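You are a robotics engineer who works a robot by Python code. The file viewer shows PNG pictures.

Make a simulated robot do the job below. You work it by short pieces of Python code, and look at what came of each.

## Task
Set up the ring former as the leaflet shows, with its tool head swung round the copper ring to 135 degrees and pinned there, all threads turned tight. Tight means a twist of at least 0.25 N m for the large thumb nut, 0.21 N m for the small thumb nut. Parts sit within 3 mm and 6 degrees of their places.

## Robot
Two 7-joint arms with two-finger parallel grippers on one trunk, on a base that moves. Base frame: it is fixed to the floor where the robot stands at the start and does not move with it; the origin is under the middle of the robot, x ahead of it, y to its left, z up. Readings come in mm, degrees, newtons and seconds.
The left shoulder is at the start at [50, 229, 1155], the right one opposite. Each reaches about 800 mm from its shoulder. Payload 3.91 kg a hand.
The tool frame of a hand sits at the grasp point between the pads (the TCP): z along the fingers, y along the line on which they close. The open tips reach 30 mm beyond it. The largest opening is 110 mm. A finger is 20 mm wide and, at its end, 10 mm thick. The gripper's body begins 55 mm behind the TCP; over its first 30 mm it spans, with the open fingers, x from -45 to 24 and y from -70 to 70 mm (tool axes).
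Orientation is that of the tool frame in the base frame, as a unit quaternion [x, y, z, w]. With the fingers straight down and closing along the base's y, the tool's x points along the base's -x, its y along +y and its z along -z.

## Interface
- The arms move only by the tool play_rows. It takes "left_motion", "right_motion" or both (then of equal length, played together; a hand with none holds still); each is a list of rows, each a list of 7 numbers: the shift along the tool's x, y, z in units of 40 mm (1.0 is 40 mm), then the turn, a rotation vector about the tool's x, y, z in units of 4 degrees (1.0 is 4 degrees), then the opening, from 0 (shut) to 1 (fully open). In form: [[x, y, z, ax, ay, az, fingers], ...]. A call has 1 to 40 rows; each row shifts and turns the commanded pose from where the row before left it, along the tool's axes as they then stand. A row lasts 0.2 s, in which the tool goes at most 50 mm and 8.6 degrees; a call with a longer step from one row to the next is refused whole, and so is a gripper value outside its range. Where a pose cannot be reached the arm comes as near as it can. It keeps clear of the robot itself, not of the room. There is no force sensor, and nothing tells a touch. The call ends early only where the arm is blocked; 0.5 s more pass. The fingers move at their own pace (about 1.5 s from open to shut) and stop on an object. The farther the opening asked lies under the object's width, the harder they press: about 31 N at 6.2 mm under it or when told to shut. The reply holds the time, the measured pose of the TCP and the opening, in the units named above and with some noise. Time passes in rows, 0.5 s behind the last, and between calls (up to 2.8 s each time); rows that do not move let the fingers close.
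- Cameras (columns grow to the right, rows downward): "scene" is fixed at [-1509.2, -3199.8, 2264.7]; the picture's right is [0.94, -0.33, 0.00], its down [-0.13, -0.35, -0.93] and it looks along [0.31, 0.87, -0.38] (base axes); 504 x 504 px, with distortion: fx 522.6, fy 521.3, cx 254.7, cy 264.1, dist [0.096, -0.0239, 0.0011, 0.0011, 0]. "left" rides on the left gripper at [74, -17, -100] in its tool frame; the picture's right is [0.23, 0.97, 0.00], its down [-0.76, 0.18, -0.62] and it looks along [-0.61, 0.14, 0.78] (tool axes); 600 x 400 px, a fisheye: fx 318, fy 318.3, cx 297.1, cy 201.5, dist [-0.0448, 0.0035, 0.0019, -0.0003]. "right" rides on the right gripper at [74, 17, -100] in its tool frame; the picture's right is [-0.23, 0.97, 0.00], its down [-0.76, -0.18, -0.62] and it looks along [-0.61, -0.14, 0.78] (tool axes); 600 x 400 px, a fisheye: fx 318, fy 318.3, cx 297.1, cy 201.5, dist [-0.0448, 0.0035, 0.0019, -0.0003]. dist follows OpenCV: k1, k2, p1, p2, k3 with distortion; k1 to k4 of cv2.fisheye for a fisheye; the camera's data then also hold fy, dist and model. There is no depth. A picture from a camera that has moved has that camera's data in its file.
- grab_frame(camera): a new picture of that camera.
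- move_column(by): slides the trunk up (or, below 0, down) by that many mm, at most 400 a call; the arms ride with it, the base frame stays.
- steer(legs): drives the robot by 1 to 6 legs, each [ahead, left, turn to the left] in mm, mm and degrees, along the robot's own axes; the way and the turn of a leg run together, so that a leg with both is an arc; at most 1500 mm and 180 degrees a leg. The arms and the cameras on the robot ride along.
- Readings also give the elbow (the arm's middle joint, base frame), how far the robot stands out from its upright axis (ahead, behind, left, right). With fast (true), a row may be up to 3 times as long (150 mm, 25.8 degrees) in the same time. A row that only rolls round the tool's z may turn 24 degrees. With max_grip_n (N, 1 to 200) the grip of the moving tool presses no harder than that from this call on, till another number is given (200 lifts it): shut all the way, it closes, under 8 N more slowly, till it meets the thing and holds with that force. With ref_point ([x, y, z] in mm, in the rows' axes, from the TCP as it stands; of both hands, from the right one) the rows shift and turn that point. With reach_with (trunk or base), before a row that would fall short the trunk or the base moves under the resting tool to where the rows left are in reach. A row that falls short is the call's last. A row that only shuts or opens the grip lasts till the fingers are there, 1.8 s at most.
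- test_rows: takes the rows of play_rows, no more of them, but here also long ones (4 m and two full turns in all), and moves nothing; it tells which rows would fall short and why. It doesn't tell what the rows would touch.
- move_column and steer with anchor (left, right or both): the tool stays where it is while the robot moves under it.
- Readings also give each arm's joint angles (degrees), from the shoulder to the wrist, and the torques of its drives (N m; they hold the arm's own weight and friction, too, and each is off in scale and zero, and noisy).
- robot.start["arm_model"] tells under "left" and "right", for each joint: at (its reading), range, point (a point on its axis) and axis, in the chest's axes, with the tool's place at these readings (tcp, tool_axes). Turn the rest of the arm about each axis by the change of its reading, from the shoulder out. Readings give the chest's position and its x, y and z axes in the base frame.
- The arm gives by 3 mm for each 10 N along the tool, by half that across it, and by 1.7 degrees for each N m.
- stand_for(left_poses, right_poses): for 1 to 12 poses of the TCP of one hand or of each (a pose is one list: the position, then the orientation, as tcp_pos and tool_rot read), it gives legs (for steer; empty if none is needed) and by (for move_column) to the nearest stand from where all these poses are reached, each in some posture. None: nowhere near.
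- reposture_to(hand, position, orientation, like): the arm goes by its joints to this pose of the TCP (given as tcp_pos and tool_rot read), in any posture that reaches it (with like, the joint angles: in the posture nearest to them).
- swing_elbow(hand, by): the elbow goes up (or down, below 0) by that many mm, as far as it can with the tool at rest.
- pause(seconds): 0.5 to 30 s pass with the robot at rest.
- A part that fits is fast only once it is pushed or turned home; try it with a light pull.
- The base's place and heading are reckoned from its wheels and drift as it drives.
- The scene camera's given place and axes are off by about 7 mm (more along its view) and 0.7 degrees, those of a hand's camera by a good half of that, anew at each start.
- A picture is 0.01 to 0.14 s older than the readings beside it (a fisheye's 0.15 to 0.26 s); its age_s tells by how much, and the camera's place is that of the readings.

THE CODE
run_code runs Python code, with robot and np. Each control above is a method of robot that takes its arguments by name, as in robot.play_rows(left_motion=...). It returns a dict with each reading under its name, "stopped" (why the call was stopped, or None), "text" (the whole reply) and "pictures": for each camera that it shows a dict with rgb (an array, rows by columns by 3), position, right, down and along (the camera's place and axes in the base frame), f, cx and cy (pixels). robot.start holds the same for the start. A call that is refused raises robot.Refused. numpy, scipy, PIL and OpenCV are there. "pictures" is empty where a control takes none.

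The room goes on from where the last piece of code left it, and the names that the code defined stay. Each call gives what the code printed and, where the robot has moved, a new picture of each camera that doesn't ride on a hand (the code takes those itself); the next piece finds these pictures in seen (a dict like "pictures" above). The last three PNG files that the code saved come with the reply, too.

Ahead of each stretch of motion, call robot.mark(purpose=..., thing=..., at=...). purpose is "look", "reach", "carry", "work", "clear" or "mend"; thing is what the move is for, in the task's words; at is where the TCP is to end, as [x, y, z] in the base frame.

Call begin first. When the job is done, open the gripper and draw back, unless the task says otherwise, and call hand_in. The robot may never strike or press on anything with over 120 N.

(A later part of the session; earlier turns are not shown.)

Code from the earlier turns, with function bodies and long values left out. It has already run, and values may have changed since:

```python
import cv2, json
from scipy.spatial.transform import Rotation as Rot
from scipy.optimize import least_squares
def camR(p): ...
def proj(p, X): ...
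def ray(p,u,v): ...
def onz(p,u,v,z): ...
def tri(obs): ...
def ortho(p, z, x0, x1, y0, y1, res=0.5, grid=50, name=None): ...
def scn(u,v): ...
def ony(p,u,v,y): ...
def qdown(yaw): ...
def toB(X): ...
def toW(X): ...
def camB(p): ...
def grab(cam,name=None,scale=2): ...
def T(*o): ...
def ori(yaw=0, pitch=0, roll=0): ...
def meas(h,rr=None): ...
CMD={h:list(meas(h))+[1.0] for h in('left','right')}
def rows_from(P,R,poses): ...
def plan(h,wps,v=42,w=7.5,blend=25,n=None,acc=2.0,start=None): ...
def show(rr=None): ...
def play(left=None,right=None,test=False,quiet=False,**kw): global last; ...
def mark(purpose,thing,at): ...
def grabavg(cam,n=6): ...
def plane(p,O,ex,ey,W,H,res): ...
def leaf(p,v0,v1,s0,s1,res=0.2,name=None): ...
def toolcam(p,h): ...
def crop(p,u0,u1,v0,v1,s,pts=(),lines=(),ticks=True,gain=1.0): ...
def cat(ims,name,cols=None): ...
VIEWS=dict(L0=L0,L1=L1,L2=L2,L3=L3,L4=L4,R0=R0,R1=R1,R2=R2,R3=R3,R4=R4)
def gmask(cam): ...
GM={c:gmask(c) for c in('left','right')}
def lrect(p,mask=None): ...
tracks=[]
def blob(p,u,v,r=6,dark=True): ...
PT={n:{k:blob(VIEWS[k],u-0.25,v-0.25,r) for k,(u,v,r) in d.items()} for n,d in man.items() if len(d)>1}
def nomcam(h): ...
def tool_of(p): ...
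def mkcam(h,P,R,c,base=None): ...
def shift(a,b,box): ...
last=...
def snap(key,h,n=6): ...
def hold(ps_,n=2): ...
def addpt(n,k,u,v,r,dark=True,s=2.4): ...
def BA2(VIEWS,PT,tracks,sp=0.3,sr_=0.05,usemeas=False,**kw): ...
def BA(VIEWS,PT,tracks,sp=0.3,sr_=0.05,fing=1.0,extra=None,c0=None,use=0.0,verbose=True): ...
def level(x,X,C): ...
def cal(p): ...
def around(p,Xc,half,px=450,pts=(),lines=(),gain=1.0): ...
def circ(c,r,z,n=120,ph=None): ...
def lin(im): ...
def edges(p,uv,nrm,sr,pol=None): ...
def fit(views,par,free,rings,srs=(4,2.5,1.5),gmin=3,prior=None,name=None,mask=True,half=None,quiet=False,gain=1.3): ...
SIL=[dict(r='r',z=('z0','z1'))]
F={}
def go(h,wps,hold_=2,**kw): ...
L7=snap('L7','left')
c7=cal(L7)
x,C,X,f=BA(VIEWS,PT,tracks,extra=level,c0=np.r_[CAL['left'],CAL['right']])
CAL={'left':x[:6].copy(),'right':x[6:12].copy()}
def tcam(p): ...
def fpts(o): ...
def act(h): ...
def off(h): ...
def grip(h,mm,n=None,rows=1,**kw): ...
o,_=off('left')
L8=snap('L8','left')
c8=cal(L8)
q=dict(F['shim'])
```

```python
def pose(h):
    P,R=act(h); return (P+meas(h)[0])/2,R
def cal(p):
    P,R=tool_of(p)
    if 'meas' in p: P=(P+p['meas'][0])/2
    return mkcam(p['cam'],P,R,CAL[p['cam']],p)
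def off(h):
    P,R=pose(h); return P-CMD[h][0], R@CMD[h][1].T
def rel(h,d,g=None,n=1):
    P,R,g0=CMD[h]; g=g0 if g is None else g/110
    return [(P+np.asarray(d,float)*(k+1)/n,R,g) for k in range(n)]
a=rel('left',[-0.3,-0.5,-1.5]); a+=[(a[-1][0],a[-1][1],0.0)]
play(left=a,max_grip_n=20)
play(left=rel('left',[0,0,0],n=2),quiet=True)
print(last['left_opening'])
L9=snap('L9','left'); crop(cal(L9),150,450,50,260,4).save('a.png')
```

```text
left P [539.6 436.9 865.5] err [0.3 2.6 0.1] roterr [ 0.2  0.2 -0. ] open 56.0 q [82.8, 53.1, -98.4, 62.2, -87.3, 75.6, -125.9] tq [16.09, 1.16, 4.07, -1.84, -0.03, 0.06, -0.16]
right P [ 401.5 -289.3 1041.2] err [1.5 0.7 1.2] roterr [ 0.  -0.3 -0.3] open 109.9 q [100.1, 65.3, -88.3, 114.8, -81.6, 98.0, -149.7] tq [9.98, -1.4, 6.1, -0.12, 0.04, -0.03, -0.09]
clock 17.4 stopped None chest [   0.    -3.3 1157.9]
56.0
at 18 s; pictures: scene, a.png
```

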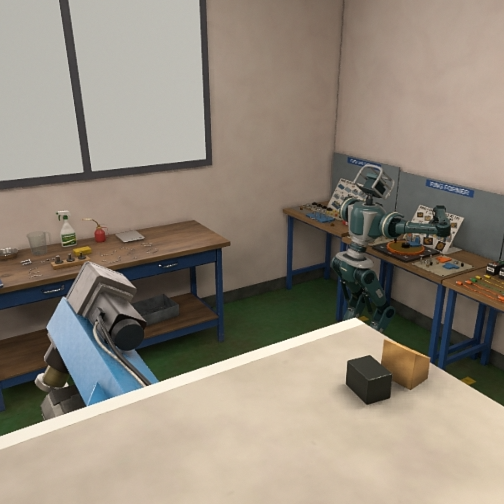

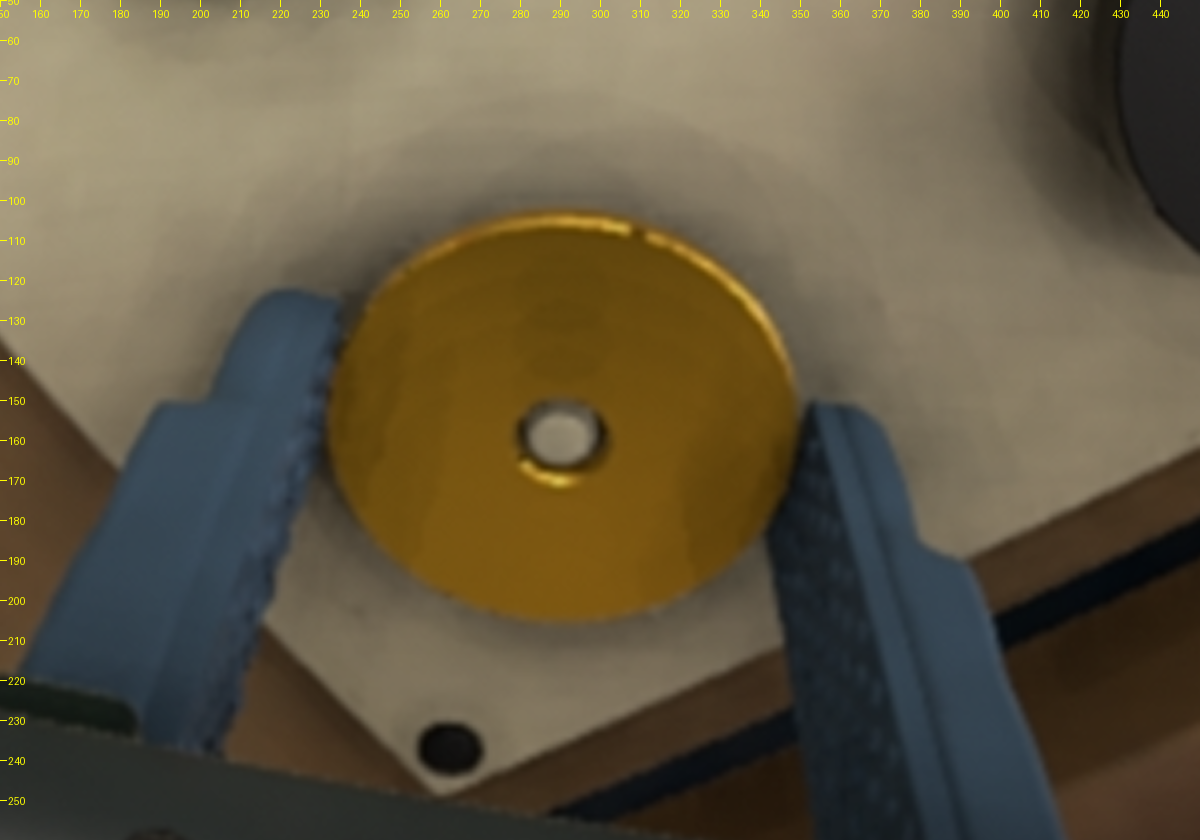

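```python
def fmask(h,o,grow=2):
    t=mkcam(h,np.zeros(3),np.eye(3),CAL[h]); m=np.ones((400,600),np.uint8)
    for b in(-1,1):
        for z0,z1,th in((0,30,11),(-60,5,19)):
            Pn=np.array([[a*10,b*(o/2+y),z] for a in(-1,1) for y in(0,th) for z in np.linspace(z0,z1,5)])
            cv2.fillConvexPoly(m,cv2.convexHull(proj(t,Pn).round().astype(np.int32)),0)
    poly=np.array([(0,400),(0,260),(45,240),(88,212),(142,224),(300,252),(408,268),(492,275),(520,400)])
    if h=='right': poly=np.stack([602-poly[:,0],poly[:,1]],1)
    cv2.fillPoly(m,[poly.astype(np.int32)],0)
    yy,xx=np.mgrid[:400,:600]; m[np.hypot(xx-297,yy-201)>320]=0
    return cv2.erode(m,np.ones((2*grow+1,2*grow+1),np.uint8))
def snap(key,h,n=6):
    p=grabavg(h,n); p['meas']=meas(h); p['cmd']=(CMD[h][0].copy(),CMD[h][1].copy()); p['open']=last[h+'_opening']; p['mask']=fmask(h,p['open']); ALL[key]=p; return cal(p)
ALL=dict(VIEWS)
for k in('L7','L8','L9'): ALL[k]['mask']=fmask('left',ALL[k]['open'])
del VIEWS['L8'],VIEWS['L9']
def nf(d): return {k:v for k,v in d.items() if k!='ims'}
t9=tcam(L9)
a=fit([t9],dict(x=0,y=0,r=28,z=26),['x','y','z'],[dict(r='r',z=('z+2.5','z'))],name='a.png')
a=fit([t9],dict(x=0,y=0,r=28,z=26,t=2.5),['x','y','r','t'],[dict(r='r',z=('z+t','z'))],name='a.png')
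print(cal(L9)['P'])
```

```text
{'x': -2.29, 'y': 0.32, 'r': 28.0, 'z': 27.26} n 54 med 0.21
{'x': -0.7, 'y': 0.15, 'r': 28.39, 'z': 26.0, 't': 0.5} n 69 med 0.12
[540.11 436.88 864.  ]
at 18 s; pictures: a.png
```

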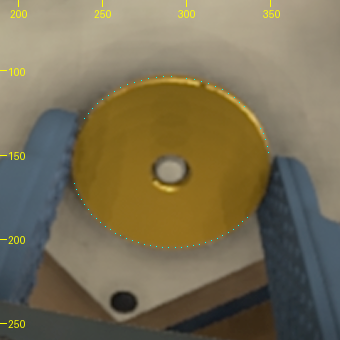

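```python
def onvert(p,u,v,xy):
    d=ray(p,u,v); o=p['position']; t=((np.asarray(xy)-o[:2])@d[:2])/(d[:2]@d[:2]); return o+t*d
print('tip',onvert(C['R6'],559.5,186,[439.4,3.9]))
P0=CMD['left'][0]
mark('carry','brass shim',[439.4,3.9,912])
a=plan('left',[(P0+[0,0,22],None)],v=15,acc=1.5)
a+=plan('left',[(P0+[-10,-30,100],None),([485,120,985],None),([471,36,982],None)],start=a[-1],blend=40)
play(left=hold(a))
A1=snap('A1','left'); B1=snap('B1','right')
cat([crop(A1,150,450,0,230,3.5),around(B1,[445,10,920],70,800,gain=1.4)],'a.png')
```

```text
tip [440.97   3.31 930.36]
left P [471.2  37.5 980.4] err [ 0.2  1.5 -1.6] roterr [0.3 0.1 0.1] open 21.3 q [97.0, 19.3, -96.0, 89.2, -83.4, 86.8, -65.5] tq [16.62, -0.77, 4.6, -1.83, -0.09, -0.01, -0.13]
right P [ 401.4 -289.4 1040.9] err [1.4 0.6 0.9] roterr [ 0.  -0.3 -0.3] open 109.9 q [100.6, 65.2, -88.0, 114.6, -81.2, 98.6, -149.7] tq [9.93, -1.24, 6.02, -0.4, 0.04, -0.01, -0.07]
clock 22.0 stopped None chest [   1.1   -2.8 1153.4]
at 23 s; pictures: scene
```

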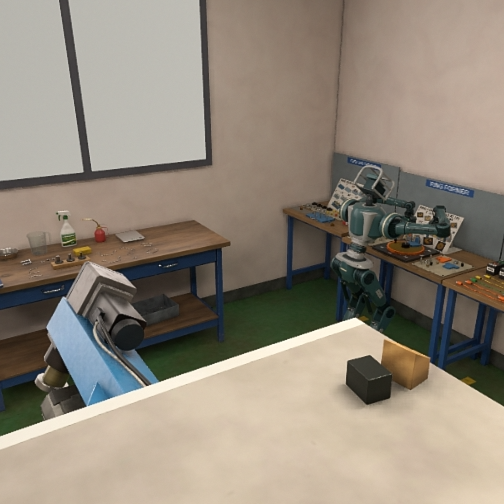

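```python
crop(A1,0,600,0,300,2.4).save('c1.png'); crop(B1,300,600,0,300,3.5).save('c2.png')
A2=grabavg('left'); crop(A2,0,600,0,300,2.4).save('c3.png')
```

```text
at 23 s; pictures: c1.png, c2.png, c3.png
```

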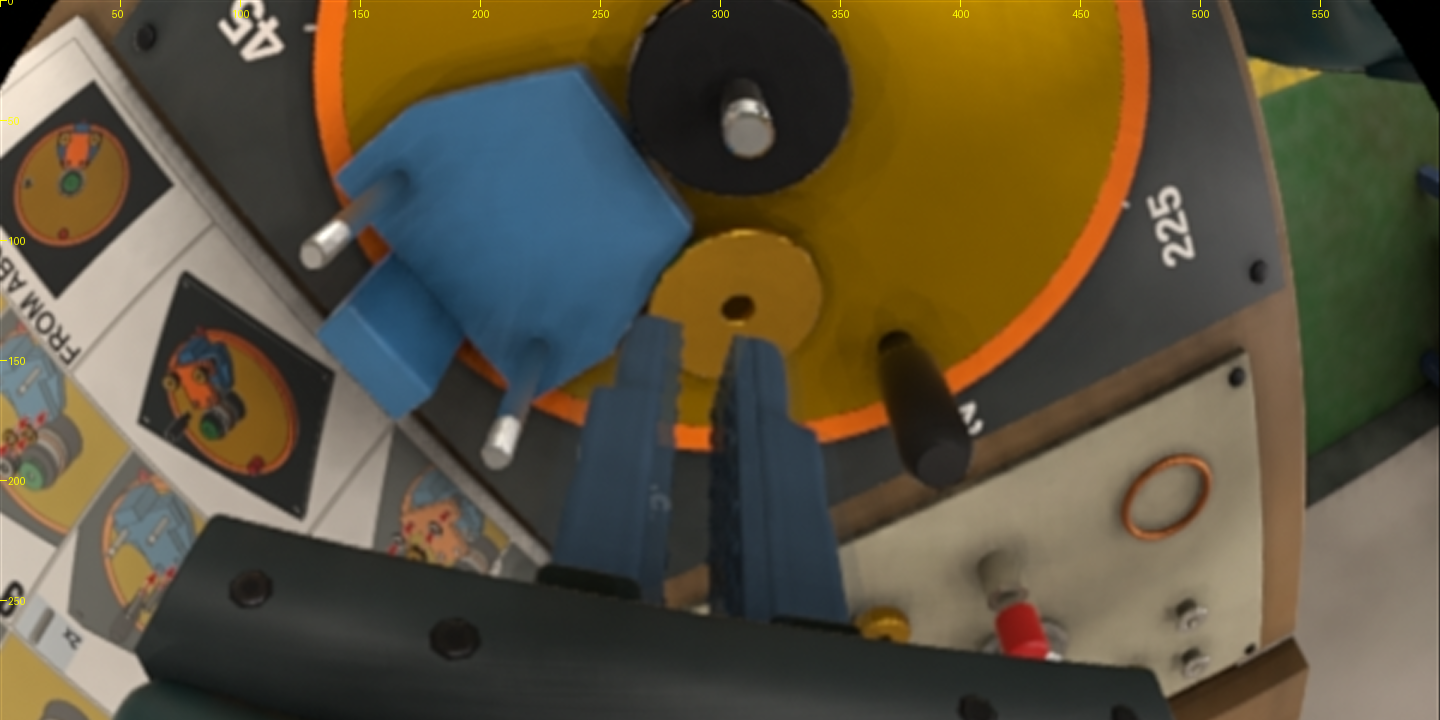

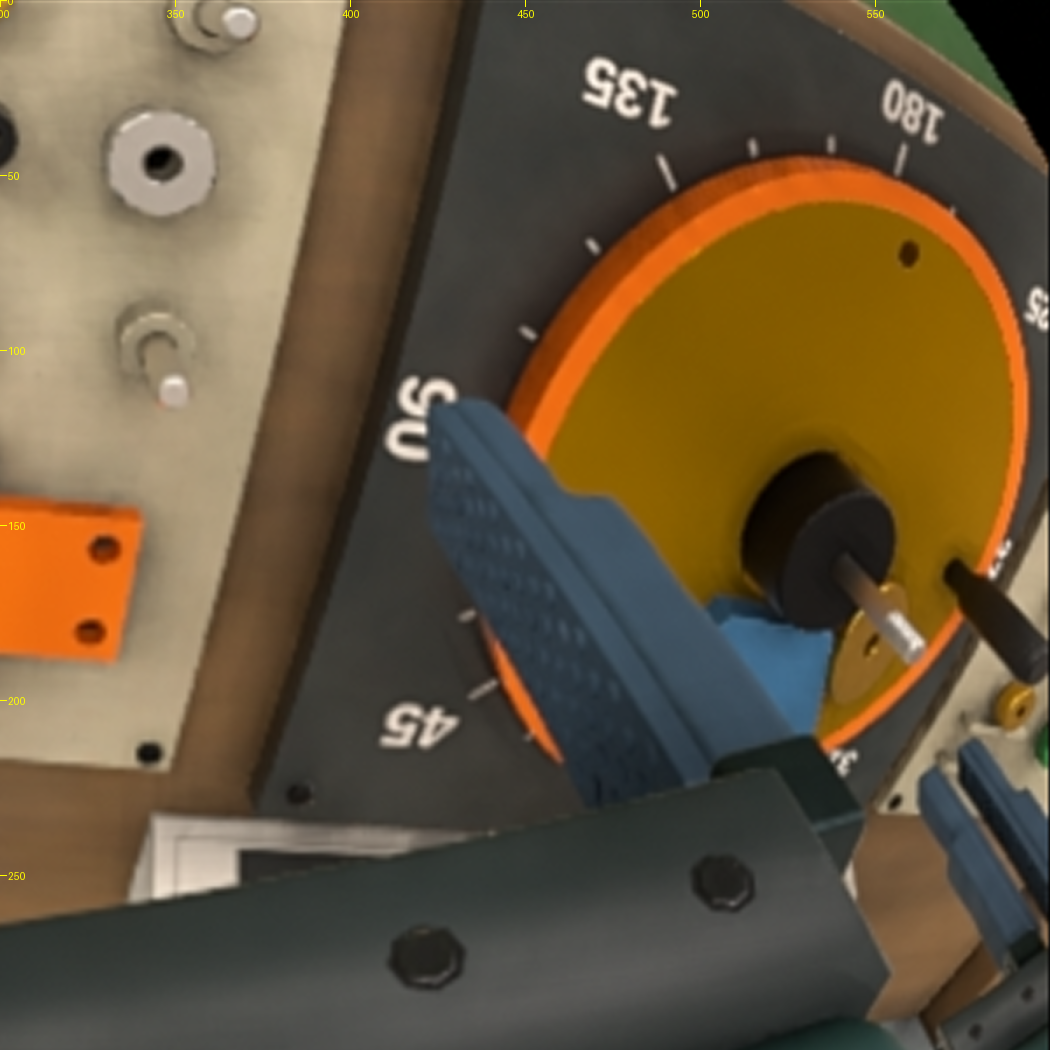

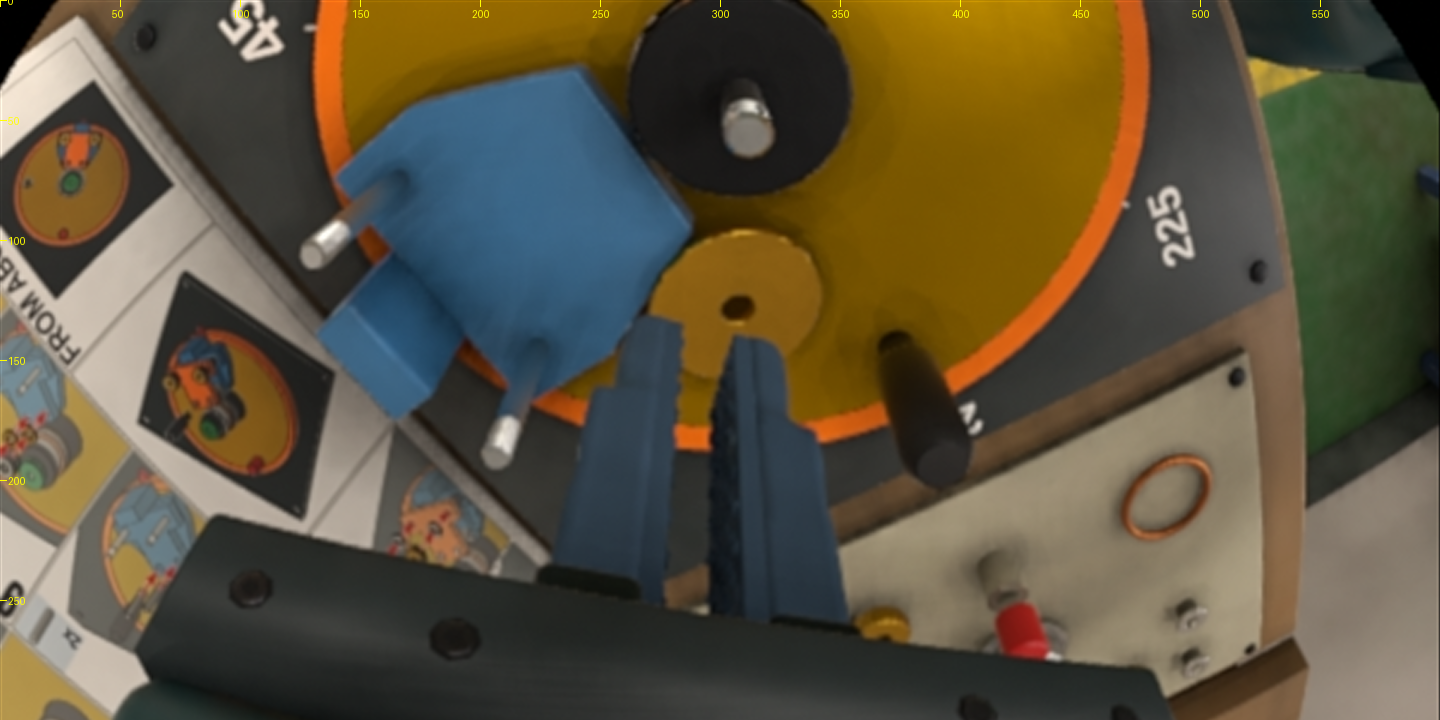

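```python
def seg(a,b,n=40): return np.linspace(a,b,n)
ls=[seg([-10,b*28.3,z],[10,b*28.3,z],25) for b in(-1,1) for z in(30,25)]
cat([crop(t9,215,255,115,185,14,lines=ls,gain=1.8),crop(t9,325,370,135,205,14,lines=ls,gain=1.8)],'c1.png')
A1['mask']=fmask('left',16,4)
F['hub']=fit([C['R6'],C['R1'],A1],nf(F['hub']),['x','y','r','z0','z1'],[dict(r='r',z=('z0','z1'),views=[0,1]),dict(r='r',z='z1',views=[2],side='far')])
print(onz(A1,738/2.4,307/2.4,859))
c=onz(A1,738/2.4,307/2.4,859)
F['shim2']=fit([A1],dict(x=c[0],y=c[1],r=28,z=859),['x','y','r'],[dict(r='r',z=('z-3','z'))],gmin=1.5)
cat([around(A1,c,40,700,lines=[circ((F['shim2']['x'],F['shim2']['y']),F['shim2']['r'],859)],gain=1.3),around(B1,c,45,700,lines=[circ((F['shim2']['x'],F['shim2']['y']),F['shim2']['r'],859)],gain=1.3)],'c2.png')
last=robot.pause(seconds=0.5); show()
```

```text
{'x': 439.69, 'y': 4.59, 'r': 29.72, 'z0': 854.36, 'z1': 881.11} n 220 med 0.3
[477.99  69.15 859.  ]
{'x': 476.72, 'y': 70.64, 'r': 26.91, 'z': 859.0} n 48 med 0.32
left P [471.5  37.9 980.4] err [ 0.5  1.9 -1.6] roterr [ 0.3 -0.   0.1] open 0.0 q [97.0, 19.4, -96.0, 89.2, -83.4, 86.7, -65.6] tq [16.81, -1.44, 5.15, -1.78, -0.05, 0.07, 0.0]
right P [ 401.4 -289.5 1040.8] err [1.4 0.5 0.8] roterr [ 0.  -0.3 -0.3] open 109.9 q [100.6, 65.2, -88.0, 114.6, -81.2, 98.6, -149.7] tq [10.21, -1.73, 5.9, -0.1, 0.04, -0.03, -0.05]
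clock 23.1 stopped None chest [   1.1   -2.8 1153.4]
at 23 s; pictures: scene, c1.png, c2.png
```

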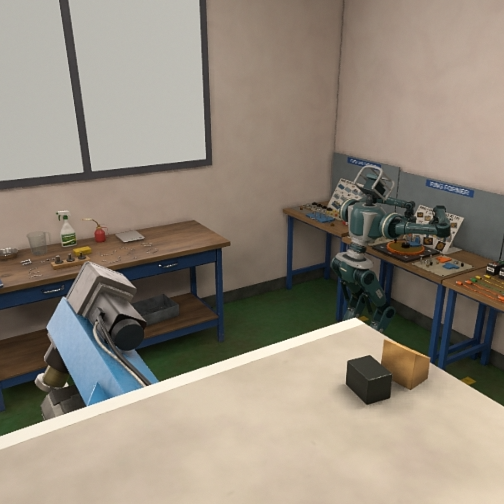

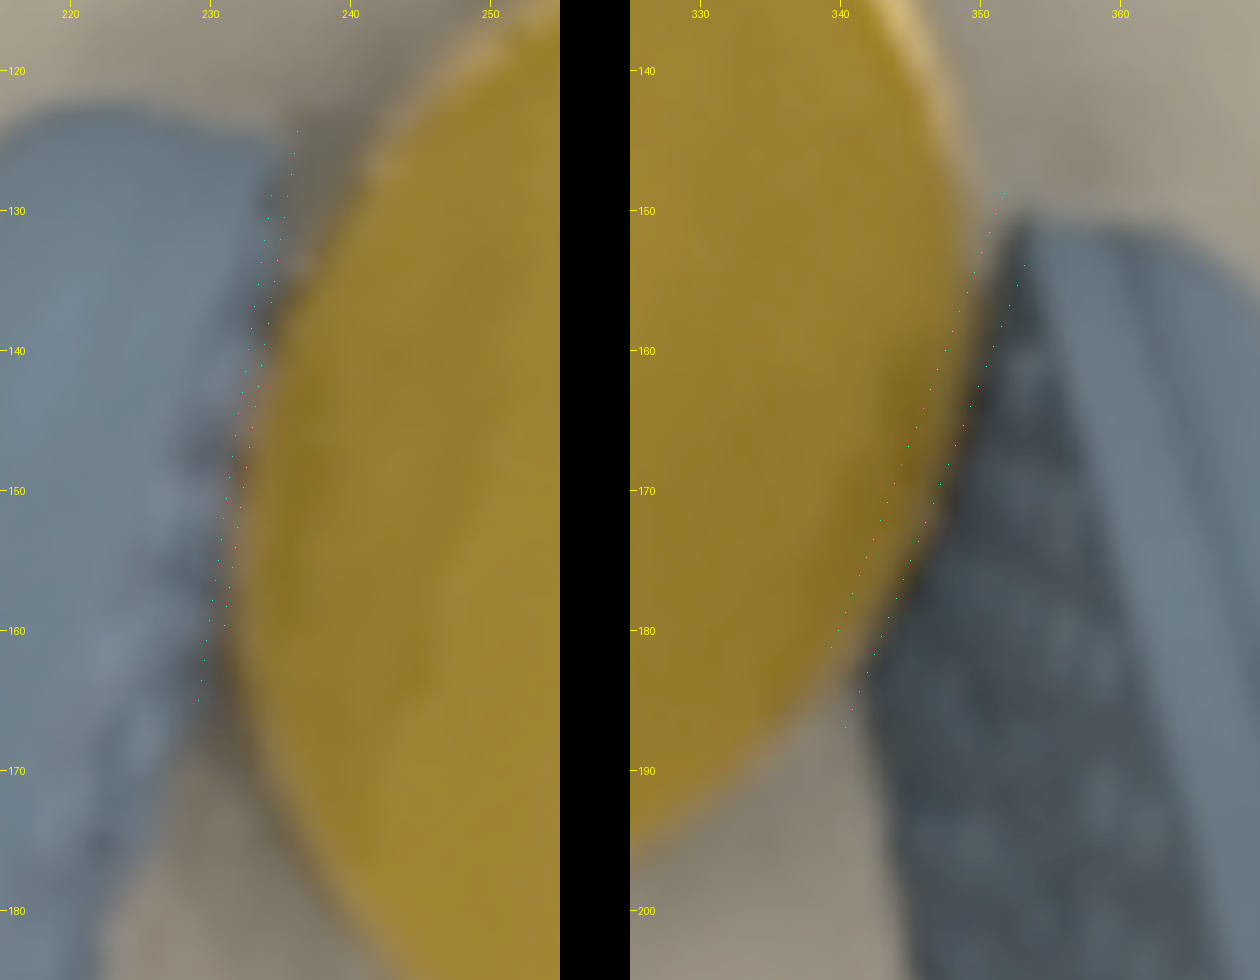

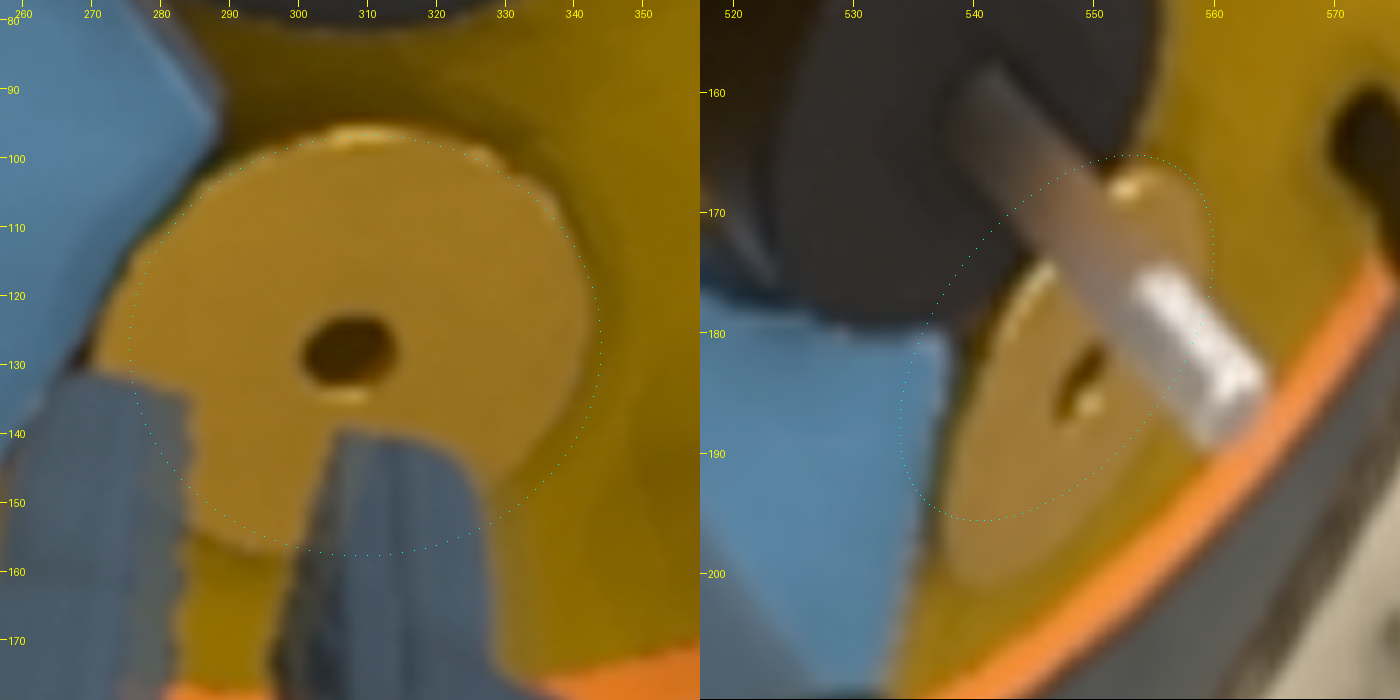

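```python
def fit(views,par,free,rings,srs=(4,2.5,1.5),gmin=3,prior=None,name=None,mask=True,half=None,quiet=False,gain=1.3,px=340):
    par={k:v for k,v in par.items() if k!='ims'}; p0=dict(par); ph=np.linspace(0,2*np.pi,90,endpoint=False)
    def val(q,k): return q[k] if isinstance(k,str) and k in q else (eval(k,{'np':np},q) if isinstance(k,str) else k)
    def tilt(q):
        return (Rot.from_rotvec([q['ax'],q['ay'],0],degrees=True).as_matrix(),np.array([q['x'],q['y'],q['z']])) if 'ax' in q else None
    def pts(q,rg,p,phs,near):
        z=rg['z']; z=np.where(near,val(q,z[0]),val(q,z[1])) if isinstance(z,tuple) else np.full(len(phs),val(q,z))
        Pn=circ((val(q,rg.get('x','x')),val(q,rg.get('y','y'))),val(q,rg['r']),z,ph=phs); T_=tilt(q)
        return Pn if T_ is None else (Pn-T_[1])@T_[0].T+T_[1]
    for sr in srs:
        obs=[]
        for vi,p in enumerate(views):
            for rg in rings:
                if 'views' in rg and vi not in rg['views']: continue
                c=np.array([val(par,rg.get('x','x')),val(par,rg.get('y','y'))]); r_=val(par,rg['r'])
                T_=tilt(par); cp=p['position'] if T_ is None else (p['position']-T_[1])@T_[0]+T_[1]
                nn=np.stack([np.cos(ph),np.sin(ph)],1); dc=cp[:2]-c; s=(nn@dc-r_)/np.linalg.norm(dc); near=s>0
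                sel={'all':np.ones(len(ph),bool),'near':s>0.05,'far':s<-0.05}[rg.get('side','all')]
                if 'sel' in rg: sel=sel&rg['sel'](ph,p)
                phs=ph[sel]; nr=near[sel]
                if not len(phs): continue
                uv=proj(p,pts(par,rg,p,phs,nr)); tg=proj(p,pts(par,rg,p,phs+0.01,nr))-uv; nm=np.stack([tg[:,1],-tg[:,0]],1); nm/=np.linalg.norm(nm,axis=1)[:,None]
                q2=dict(rg); q2['r']=r_+0.5; nm*=np.sign(((proj(p,pts(par,q2,p,phs,nr))-uv)*nm).sum(1))[:,None]
                e,g=edges(p,uv,nm,min(sr,rg.get('sr',99)),rg.get('pol')); ok=g>gmin
                m=p.get('mask',GM[p['cam']]) if mask else None
                if m is not None: ok&=m[np.clip(uv[:,1].astype(int),0,399),np.clip(uv[:,0].astype(int),0,599)]>0
                if ok.any(): obs.append((p,rg,phs[ok],nr[ok],e[ok],nm[ok],np.minimum(g[ok]/(3.3*gmin),1)*rg.get('w',1)))
        def f(x):
            q=dict(par); q.update(zip(free,x))
            r=[((proj(p,pts(q,rg,p,phs,nr))-e)*nm).sum(1)*w/0.3 for p,rg,phs,nr,e,nm,w in obs]
            r.append([(q[k]-p0[k])/(prior or {}).get(k,20) for k in free])
            return np.concatenate(r)
        s=least_squares(f,[par[k] for k in free],loss='cauchy',f_scale=max(1.0,sr/1.5)); par.update(zip(free,s.x))
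    if not quiet: print({k:round(float(v),2) for k,v in par.items()},'n',len(s.fun),'med',round(float(np.median(np.abs(s.fun)))*0.3,2))
    ims=[]
    for vi,p in enumerate(views):
        ls=[pts(par,rg,p,phs,nr) for pp,rg,phs,nr,e,nm,w in obs if pp is p]
        if ls:
            al=np.vstack(ls); ims.append(around(p,(al.max(0)+al.min(0))/2,half or 0.8*np.ptp(al,axis=0).max()+3,px,lines=ls,gain=gain))
    if name: cat(ims,name,min(4,len(ims)))
    par['ims']=ims
    return par
X_,e=tri([(A1,307.3,129.5),(B1,549,185)]); print(X_,e)
B1['mask']=np.ones((400,600),np.uint8); cv2.fillPoly(B1['mask'],[np.array([(500,140),(555,140),(553,164),(566,184),(560,192),(546,175),(538,181),(500,181)])],0)
F['shim2']=fit([A1,B1],dict(x=X_[0],y=X_[1],z=X_[2],r=28,t=2.5,ax=-15,ay=-8),['x','y','z','ax','ay'],[dict(r='r',z=('z-t','z'),pol=[-1,-1,-1.5])],gmin=1.5,name='c1.png',px=650,srs=(4,3,2,1.5))
for u,v in[(692,228),(642,315),(588,65),(410,105),(540,400)]: print(onz(A1,u/2.4,v/2.4,875))
```

```text
[476.65  65.65 869.56] [array([-0.3,  0.1]), array([ 0.1, -0.1])]
{'x': 476.1, 'y': 66.06, 'z': 868.72, 'r': 28.0, 't': 2.5, 'ax': -17.48, 'ay': -7.89} n 119 med 0.24
[472.57  33.26 875.  ]
[500.73  49.28 875.  ]
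[469.97 -23.7  875.  ]
[518.13 -46.03 875.  ]
[547.22  56.67 875.  ]
at 23 s; pictures: c1.png
```

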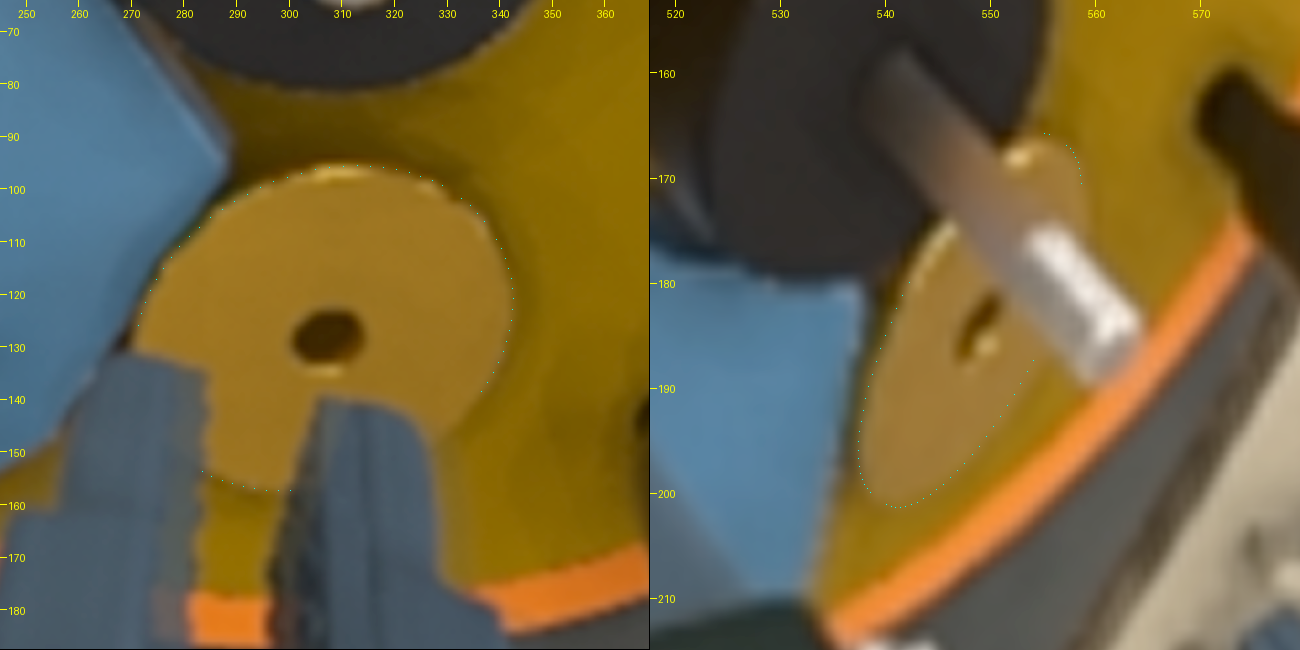

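```python
mark('mend','brass shim',[476.3,65.6,888])
go('left',[([476.3,65.6,965],ori(114.3),64),([476.3,65.6,925],None,64)],w=8)
A3=snap('A3','left'); B3=snap('B3','right'); B3['mask']=B1['mask']*0+B1['mask']
print(A3['P'])
a=fit([A3,A1],F['shim2'],['x','y','z','ax','ay'],[dict(r='r',z=('z-t','z'),pol=[-1,-1,-1.5])],gmin=1.5,px=650,srs=(4,3,2,1.5))
b=fit([A3],F['shim2'],['x','y'],[dict(r='r',z=('z-t','z'),pol=[-1,-1,-1.5])],gmin=1.5,px=650,srs=(4,3,2,1.5),name='c1.png')
crop(A3,0,600,0,300,2.4).save('c2.png')
```

```text
left P [475.3  67.8 924.7] err [-1.   2.2 -0.3] roterr [ 0.1  0.1 -0.1] open 64.0 q [92.6, 23.4, -100.5, 90.8, -87.7, 80.6, 1.1] tq [17.24, -0.01, 5.14, -1.08, -0.08, 0.04, -0.11]
right P [ 401.4 -289.5 1040.9] err [1.4 0.5 0.9] roterr [ 0.  -0.3 -0.3] open 109.9 q [100.6, 65.2, -88.0, 114.6, -81.2, 98.6, -149.7] tq [10.04, -1.5, 5.95, -0.4, 0.06, -0.06, -0.05]
clock 26.1 stopped None chest [   1.    -2.8 1153.4]
[475.36  67.69 924.46]
{'x': 473.67, 'y': 68.34, 'z': 865.86, 'r': 28.0, 't': 2.5, 'ax': -14.57, 'ay': -7.13} n 109 med 0.16
{'x': 474.64, 'y': 67.66, 'z': 868.72, 'r': 28.0, 't': 2.5, 'ax': -17.48, 'ay': -7.89} n 88 med 0.45
at 26 s; pictures: scene, c1.png, c2.png
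```

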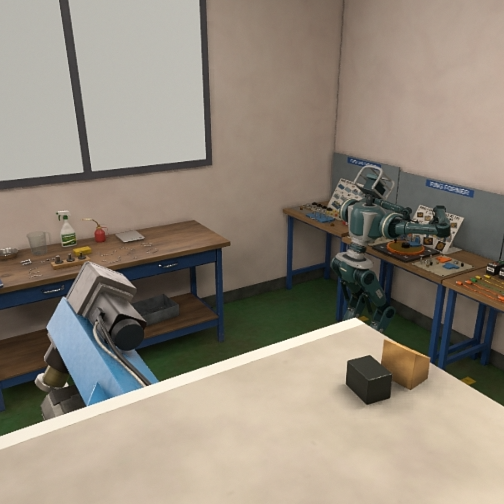

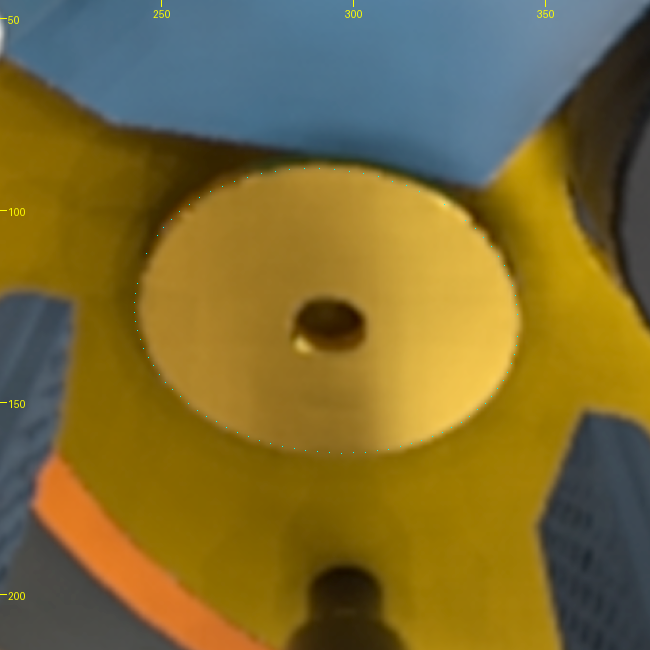

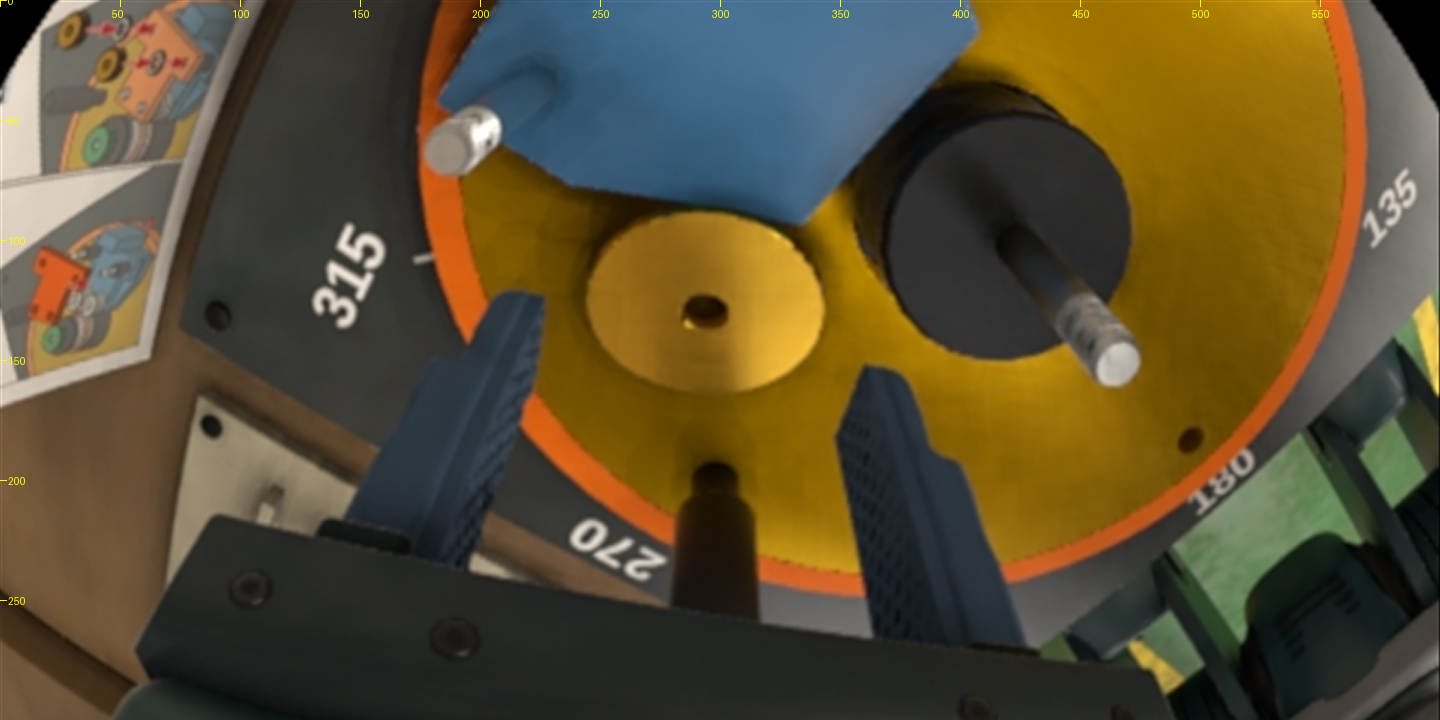

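```python
for k in('A1','A3'): VIEWS[k]=ALL[k]
addpt('b_fl','A3',218,315,9); addpt('tl_fr','A3',211,426,7); addpt('hole','A3',1190,440,8)
addpt('b_fr','A1',146,37,7); addpt('tl_nr','A1',1237,376,6); addpt('tl_nr','L0',485,196,5,s=2); addpt('b_nl','A1',1258,271,6); addpt('b_nl','L0',402,186,5,s=2); addpt('tl_nl','A1',1250,649,4)
cat([crop(A1,295,330,30,70,14),crop(A3,440,485,125,170,12),crop(A1,115,155,85,120,12),crop(A1,195,225,165,200,14),crop(A3,170,215,38,80,12),crop(B1,545,575,168,198,16)],'c1.png',3)
```

```text
moved tl_nl A1 [0.84 1.79]
at 26 s; pictures: c1.png
```

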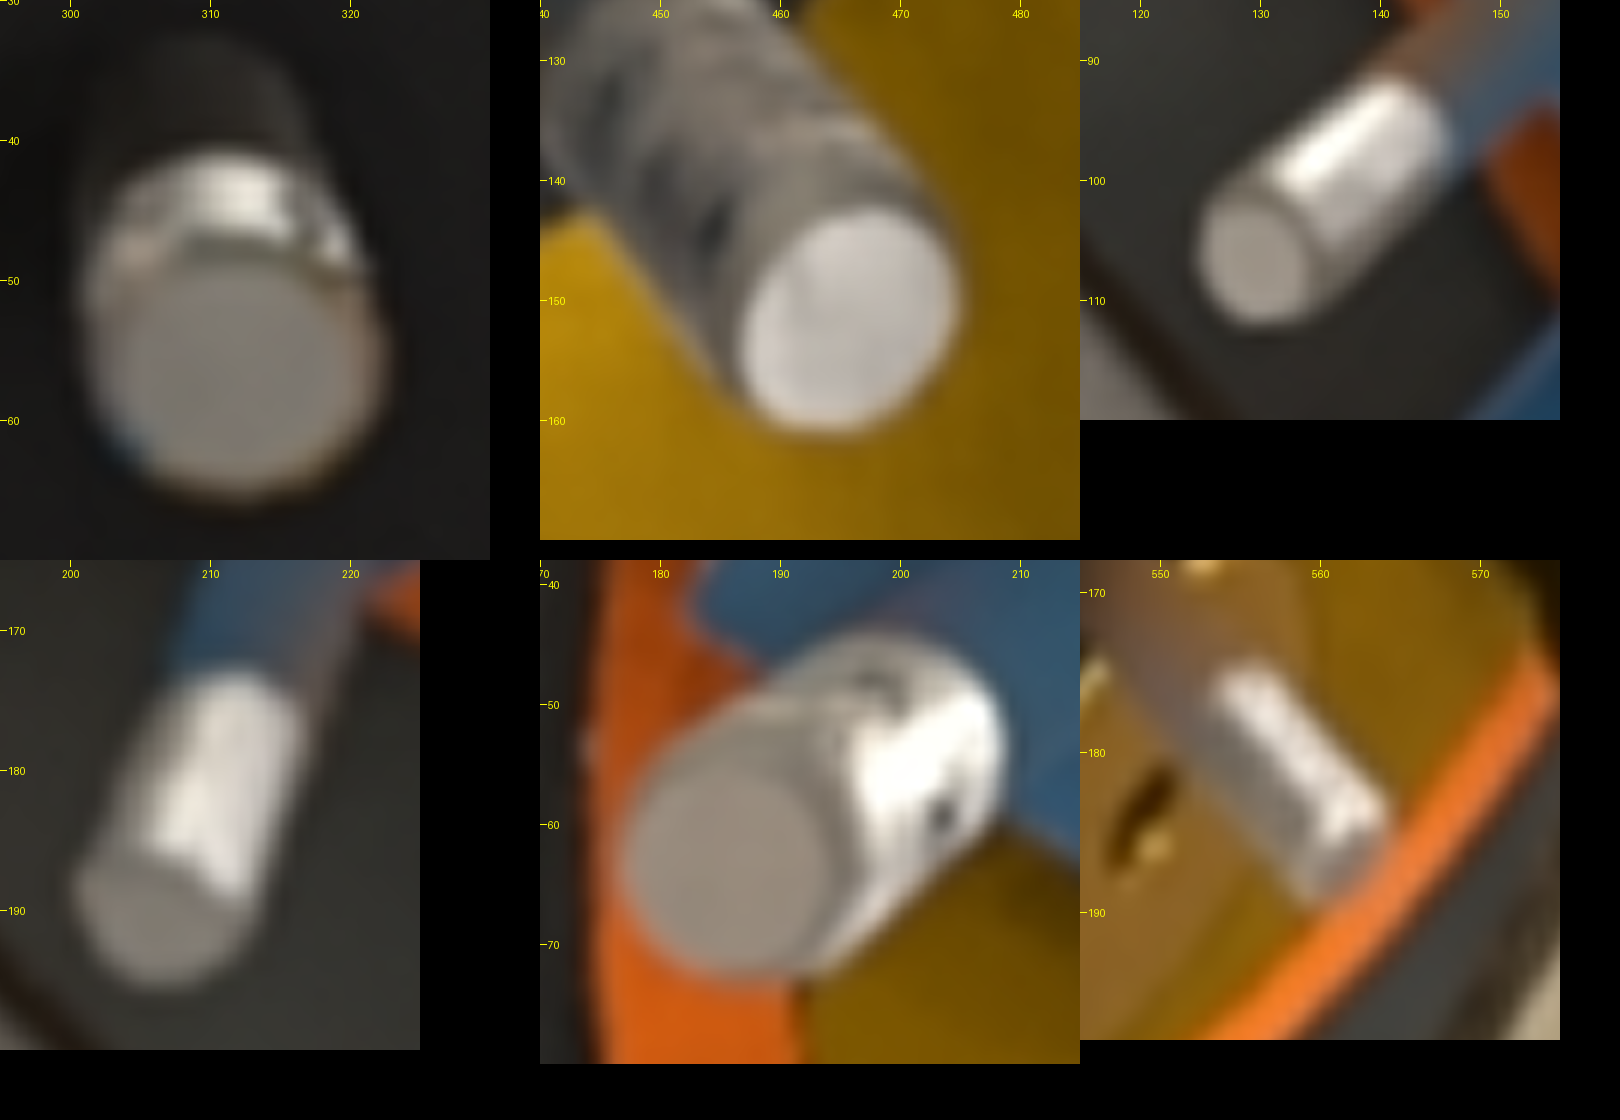

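```python
del PT['tl_nl']['A1']
addpt('tip','A1',311.7,56.5,0,s=1); addpt('tip','A3',465.8,151.7,0,s=1); addpt('tip','R6',561.3,187.3,0,s=1)
addpt('stL','A1',206.3,191.0,0,s=1); addpt('stL','A3',185.8,64.4,0,s=1)
addpt('stR','A1',129.6,106.8,0,s=1)
x,C,X,f=BA(VIEWS,PT,tracks,extra=level,c0=np.r_[CAL['left'],CAL['right']],use=0.5,sp=0.4)
for n in X:
    if 'A1' in PT[n] or 'A3' in PT[n]: print(n,X[n],{k:(proj(C[k],X[n])-PT[n][k]).round(1).tolist() for k in PT[n]})
CAL={'left':x[:6].copy(),'right':x[6:12].copy()}
C['A1']['mask']=fmask('left',16,4)
B1c=dict(C['R6']); B1c['rgb']=B1['rgb']; B1c['mask']=B1['mask']
F['shim2']=fit([C['A3'],C['A1'],B1c],F['shim2'],['x','y','z','ax','ay','t'],[dict(r='r',z=('z-t','z'),pol=[-1,-1,-1.5])],gmin=1.5,px=340,srs=(4,3,2,1.5))
F['hub']=fit([C['R6'],C['R1'],C['A1'],C['A3']],F['hub'],['x','y','r','z0','z1'],[dict(r='r',z=('z0','z1'),views=[0,1,3]),dict(r='r',z='z1',views=[2],side='far')])
cat(F['shim2']['ims']+F['hub']['ims'],'c1.png',4)
print(C['A3']['P'])
```

```text
cost 672.9 {'leaf': 0.74, 'pts': 2.58, 'fing': 0.67, 'prior': 0.89, 'view': 1.06, 'extra': 9.64}
left [ 2.84  2.93 -4.    0.28 -0.25 -0.28] [0.41 0.32 0.65 0.08 0.1  0.07]
right [ 2.46 -5.23 -0.38  0.3  -0.56  0.21] [0.39 0.33 0.66 0.09 0.09 0.06]
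odo [0.49 0.75 0.03] leaf [635.1   59.93   0.41] fing [ 9.64 55.56 29.64]
L0 [ 0.33  0.41  0.02  0.06 -0.05  0.01]
L1 [ 0.16  0.5  -0.15  0.04 -0.02  0.05]
L2 [ 0.   -0.02  0.02 -0.02 -0.01 -0.01]
L3 [ 0.44 -0.4   0.49 -0.2  -0.18 -0.09]
R0 [ 0.09  0.47  0.    0.04 -0.    0.05]
R1 [ 0.15  0.06  1.11  0.04 -0.06 -0.03]
R2 [-0.88  0.14 -0.85 -0.01  0.35  0.1 ]
R3 [-0.07 -0.23  0.41 -0.02 -0.05 -0.04]
L5 [-0.37  0.03 -0.39 -0.03  0.13 -0.01]
R5 [-0.1   0.27 -0.27 -0.01  0.06  0.02]
L6 [-0.23 -0.51 -1.18 -0.05  0.03 -0.12]
R6 [-0.26 -0.41  0.17 -0.04  0.03  0.06]
L7 [ 0.71 -0.33 -1.94 -0.04 -0.13  0.02]
A1 [ 0.01  0.32  0.04 -0.01 -0.01  0.04]
A3 [ 0.55 -0.49 -0.75  0.01 -0.01 -0.06]
tl_fr [592.11 226.62 827.07] {'R1': [-0.2, -0.0], 'L1': [0.7, -0.0], 'L5': [0.4, -0.0], 'L6': [0.2, -0.1], 'A3': [-0.3, -0.1]}
b_fr [ 599.83 -151.6   840.78] {'R1': [0.6, -0.2], 'L1': [-0.2, -0.9], 'R5': [-0.0, -2.5], 'R6': [1.7, 0.4], 'A1': [0.3, 0.1]}
b_fl [599.07 166.79 837.33] {'L1': [0.6, 0.1], 'L5': [-0.0, -0.1], 'L6': [0.0, 0.2], 'A3': [-0.9, -1.4]}
hole [326.15   4.31 855.96] {'R1': [0.3, -1.0], 'L0': [1.3, -0.2], 'R0': [0.5, -0.1], 'R6': [0.1, -0.9], 'A3': [0.1, 0.1]}
tl_nr [293.17 221.78 827.04] {'A1': [0.1, -0.5], 'L0': [0.0, 0.5]}
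b_nl [279.19 162.44 838.37] {'A1': [0.1, -0.4], 'L0': [0.7, 0.3]}
tip [439.65   5.2  934.22] {'A1': [0.6, 0.1], 'A3': [0.4, -0.1], 'R6': [0.8, 0.5]}
stL [535.12  40.82 934.51] {'A1': [-0.3, 0.8], 'A3': [-0.0, 0.0]}
{'x': 475.83, 'y': 65.31, 'z': 868.05, 'r': 28.0, 't': -2.17, 'ax': -11.92, 'ay': -6.56} n 206 med 0.23
{'x': 439.22, 'y': 5.02, 'r': 29.81, 'z0': 854.2, 'z1': 881.03} n 282 med 0.41
[475.91  67.2  923.7 ]
at 26 s; pictures: c1.png
```

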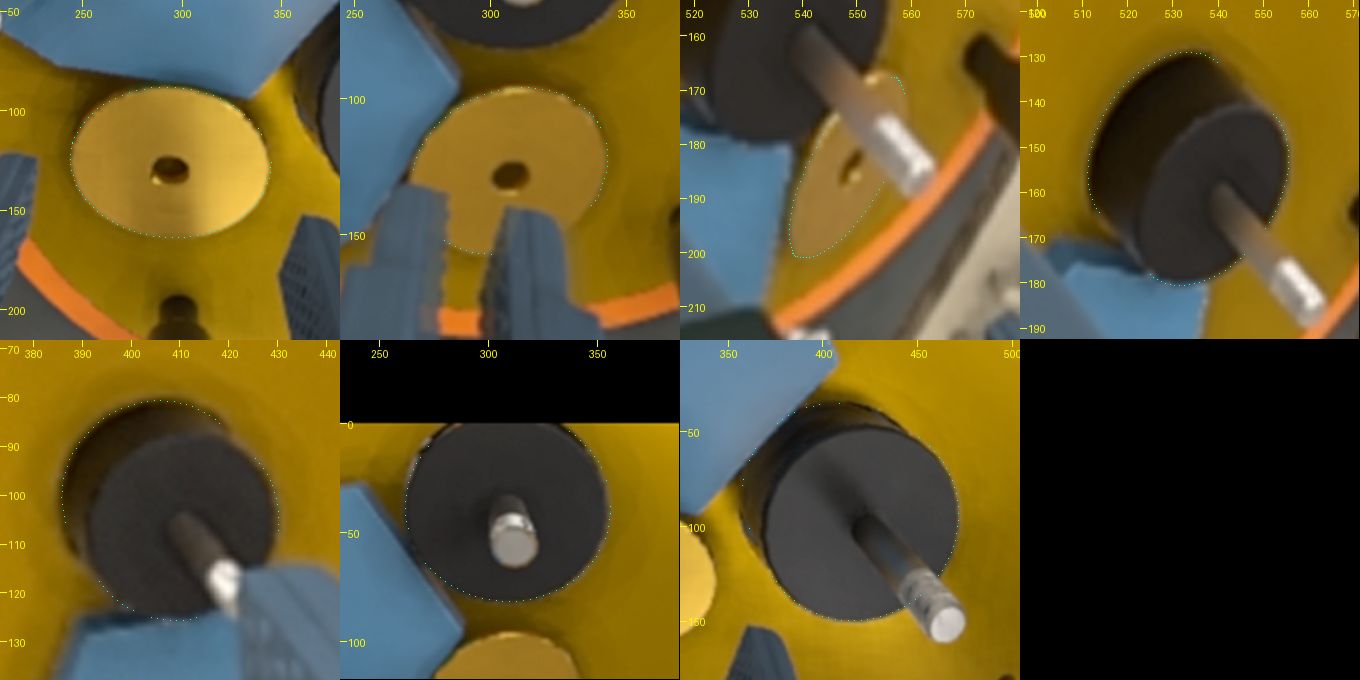

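```python
_ls=least_squares
def BAl(*a,**k):
    global least_squares
    def ls(f,x0,**kw):
        s=_ls(f,x0,x_scale='jac',max_nfev=15)
        w=np.ones(len(s.fun))
        for i in range(2):
            w=(1+(f(s.x)/2.5)**2)**-0.5
            s=_ls(lambda x:f(x)*w,s.x,x_scale='jac',max_nfev=6)
        return s
    least_squares=ls
    try: return BA(*a,**k)
    finally: least_squares=_ls
x,C,X,f=BAl(VIEWS,PT,tracks,extra=level,c0=np.r_[CAL['left'],CAL['right']],use=0.5,sp=0.4)
for n in X:
    if 'A1' in PT[n] or 'A3' in PT[n]: print(n,X[n],{k:(proj(C[k],X[n])-PT[n][k]).round(1).tolist() for k in PT[n]})
CAL={'left':x[:6].copy(),'right':x[6:12].copy()}
C['A1']['mask']=fmask('left',16,4)
B1c=dict(C['R6']); B1c['rgb']=B1['rgb']; B1c['mask']=B1['mask']
F['shim2'].update(t=3,ax=-15,ay=-7)
F['shim2']=fit([C['A3'],C['A1'],B1c],F['shim2'],['x','y','z','ax','ay'],[dict(r='r',z=('z-t','z'),pol=[-1,-1,-1.5])],gmin=1.5,px=340,srs=(4,3,2,1.5))
F['hub']=fit([C['R6'],C['R1'],C['A1'],C['A3']],F['hub'],['x','y','r','z0','z1'],[dict(r='r',z=('z0','z1'),views=[0,1,3]),dict(r='r',z='z1',views=[2],side='far')])
cat(F['shim2']['ims']+F['hub']['ims'],'c1.png',4)
print(C['A3']['P'])
```

```text
cost 131.8 {'leaf': 0.58, 'pts': 0.54, 'fing': 0.43, 'prior': 1.09, 'view': 0.72, 'extra': 0.34}
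left [ 3.65  2.95 -5.    0.29 -0.27 -0.28] [0.34 0.27 0.61 0.06 0.07 0.06]
right [ 3.02 -5.21 -1.55  0.28 -0.55  0.22] [0.35 0.3  0.63 0.07 0.07 0.05]
odo [3.45 0.56 0.3 ] leaf [633.94  59.92   0.7 ] fing [ 9.58 56.2  29.74]
L0 [ 0.01  0.07 -0.44  0.    0.02  0.01]
L1 [ 0.06  0.64 -0.3   0.04 -0.05  0.04]
L2 [ 0.49 -0.07  0.64 -0.03 -0.04  0.02]
L3 [ 0.86 -0.86  1.6  -0.03  0.04  0.07]
R0 [-0.   -0.07  0.01 -0.   -0.   -0.01]
R1 [ 0.37  0.87  0.19 -0.08 -0.13 -0.11]
R2 [-1.2  -0.02 -0.45 -0.13 -0.02  0.01]
R3 [-0.3  -0.89  1.29  0.04  0.    0.01]
L5 [-0.29  0.09 -0.16 -0.03  0.02 -0.02]
R5 [-0.05 -0.03 -0.3   0.    0.    0.01]
L6 [-0.39 -0.13  0.45  0.02  0.04 -0.22]
R6 [ 0.02 -0.08 -0.04 -0.    0.    0.01]
L7 [ 0.04  0.1   0.08  0.01 -0.01  0.  ]
A1 [ 0.14  0.53  0.21  0.01 -0.02  0.06]
A3 [ 0.49 -0.38 -0.19  0.01  0.   -0.  ]
tl_fr [591.63 225.92 828.82] {'R1': [0.1, 0.0], 'L1': [0.2, 0.1], 'L5': [-0.1, 0.2], 'L6': [-0.1, -0.4], 'A3': [0.1, 0.1]}
b_fr [ 601.56 -153.15  839.62] {'R1': [-0.0, 0.1], 'L1': [-0.1, -0.1], 'R5': [-0.1, -0.2], 'R6': [-0.2, 0.1], 'A1': [-0.0, 0.3]}
b_fl [597.84 166.42 839.78] {'L1': [0.2, -0.1], 'L5': [0.0, -0.1], 'L6': [0.0, -0.1], 'A3': [-0.2, -0.1]}
hole [327.32   3.57 858.23] {'R1': [0.1, -0.0], 'L0': [0.1, -0.0], 'R0': [-0.0, 0.1], 'R6': [-0.2, -0.0], 'A3': [0.0, 0.1]}
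tl_nr [292.8  222.44 827.93] {'A1': [-0.0, 0.0], 'L0': [-0.0, -0.0]}
b_nl [279.2  162.26 839.88] {'A1': [0.0, -0.0], 'L0': [0.0, 0.0]}
tip [439.49   4.72 935.06] {'A1': [0.0, -0.1], 'A3': [-0.1, -0.0], 'R6': [0.3, 0.1]}
stL [535.8   41.29 933.47] {'A1': [0.1, 0.1], 'A3': [0.0, -0.1]}
{'x': 475.58, 'y': 66.72, 'z': 869.18, 'r': 28.0, 't': 3.0, 'ax': -16.43, 'ay': -7.71} n 197 med 0.38
{'x': 439.31, 'y': 4.61, 'r': 29.47, 'z0': 855.89, 'z1': 882.98} n 287 med 0.27
[475.85  67.3  924.27]
at 26 s; pictures: c1.png
```

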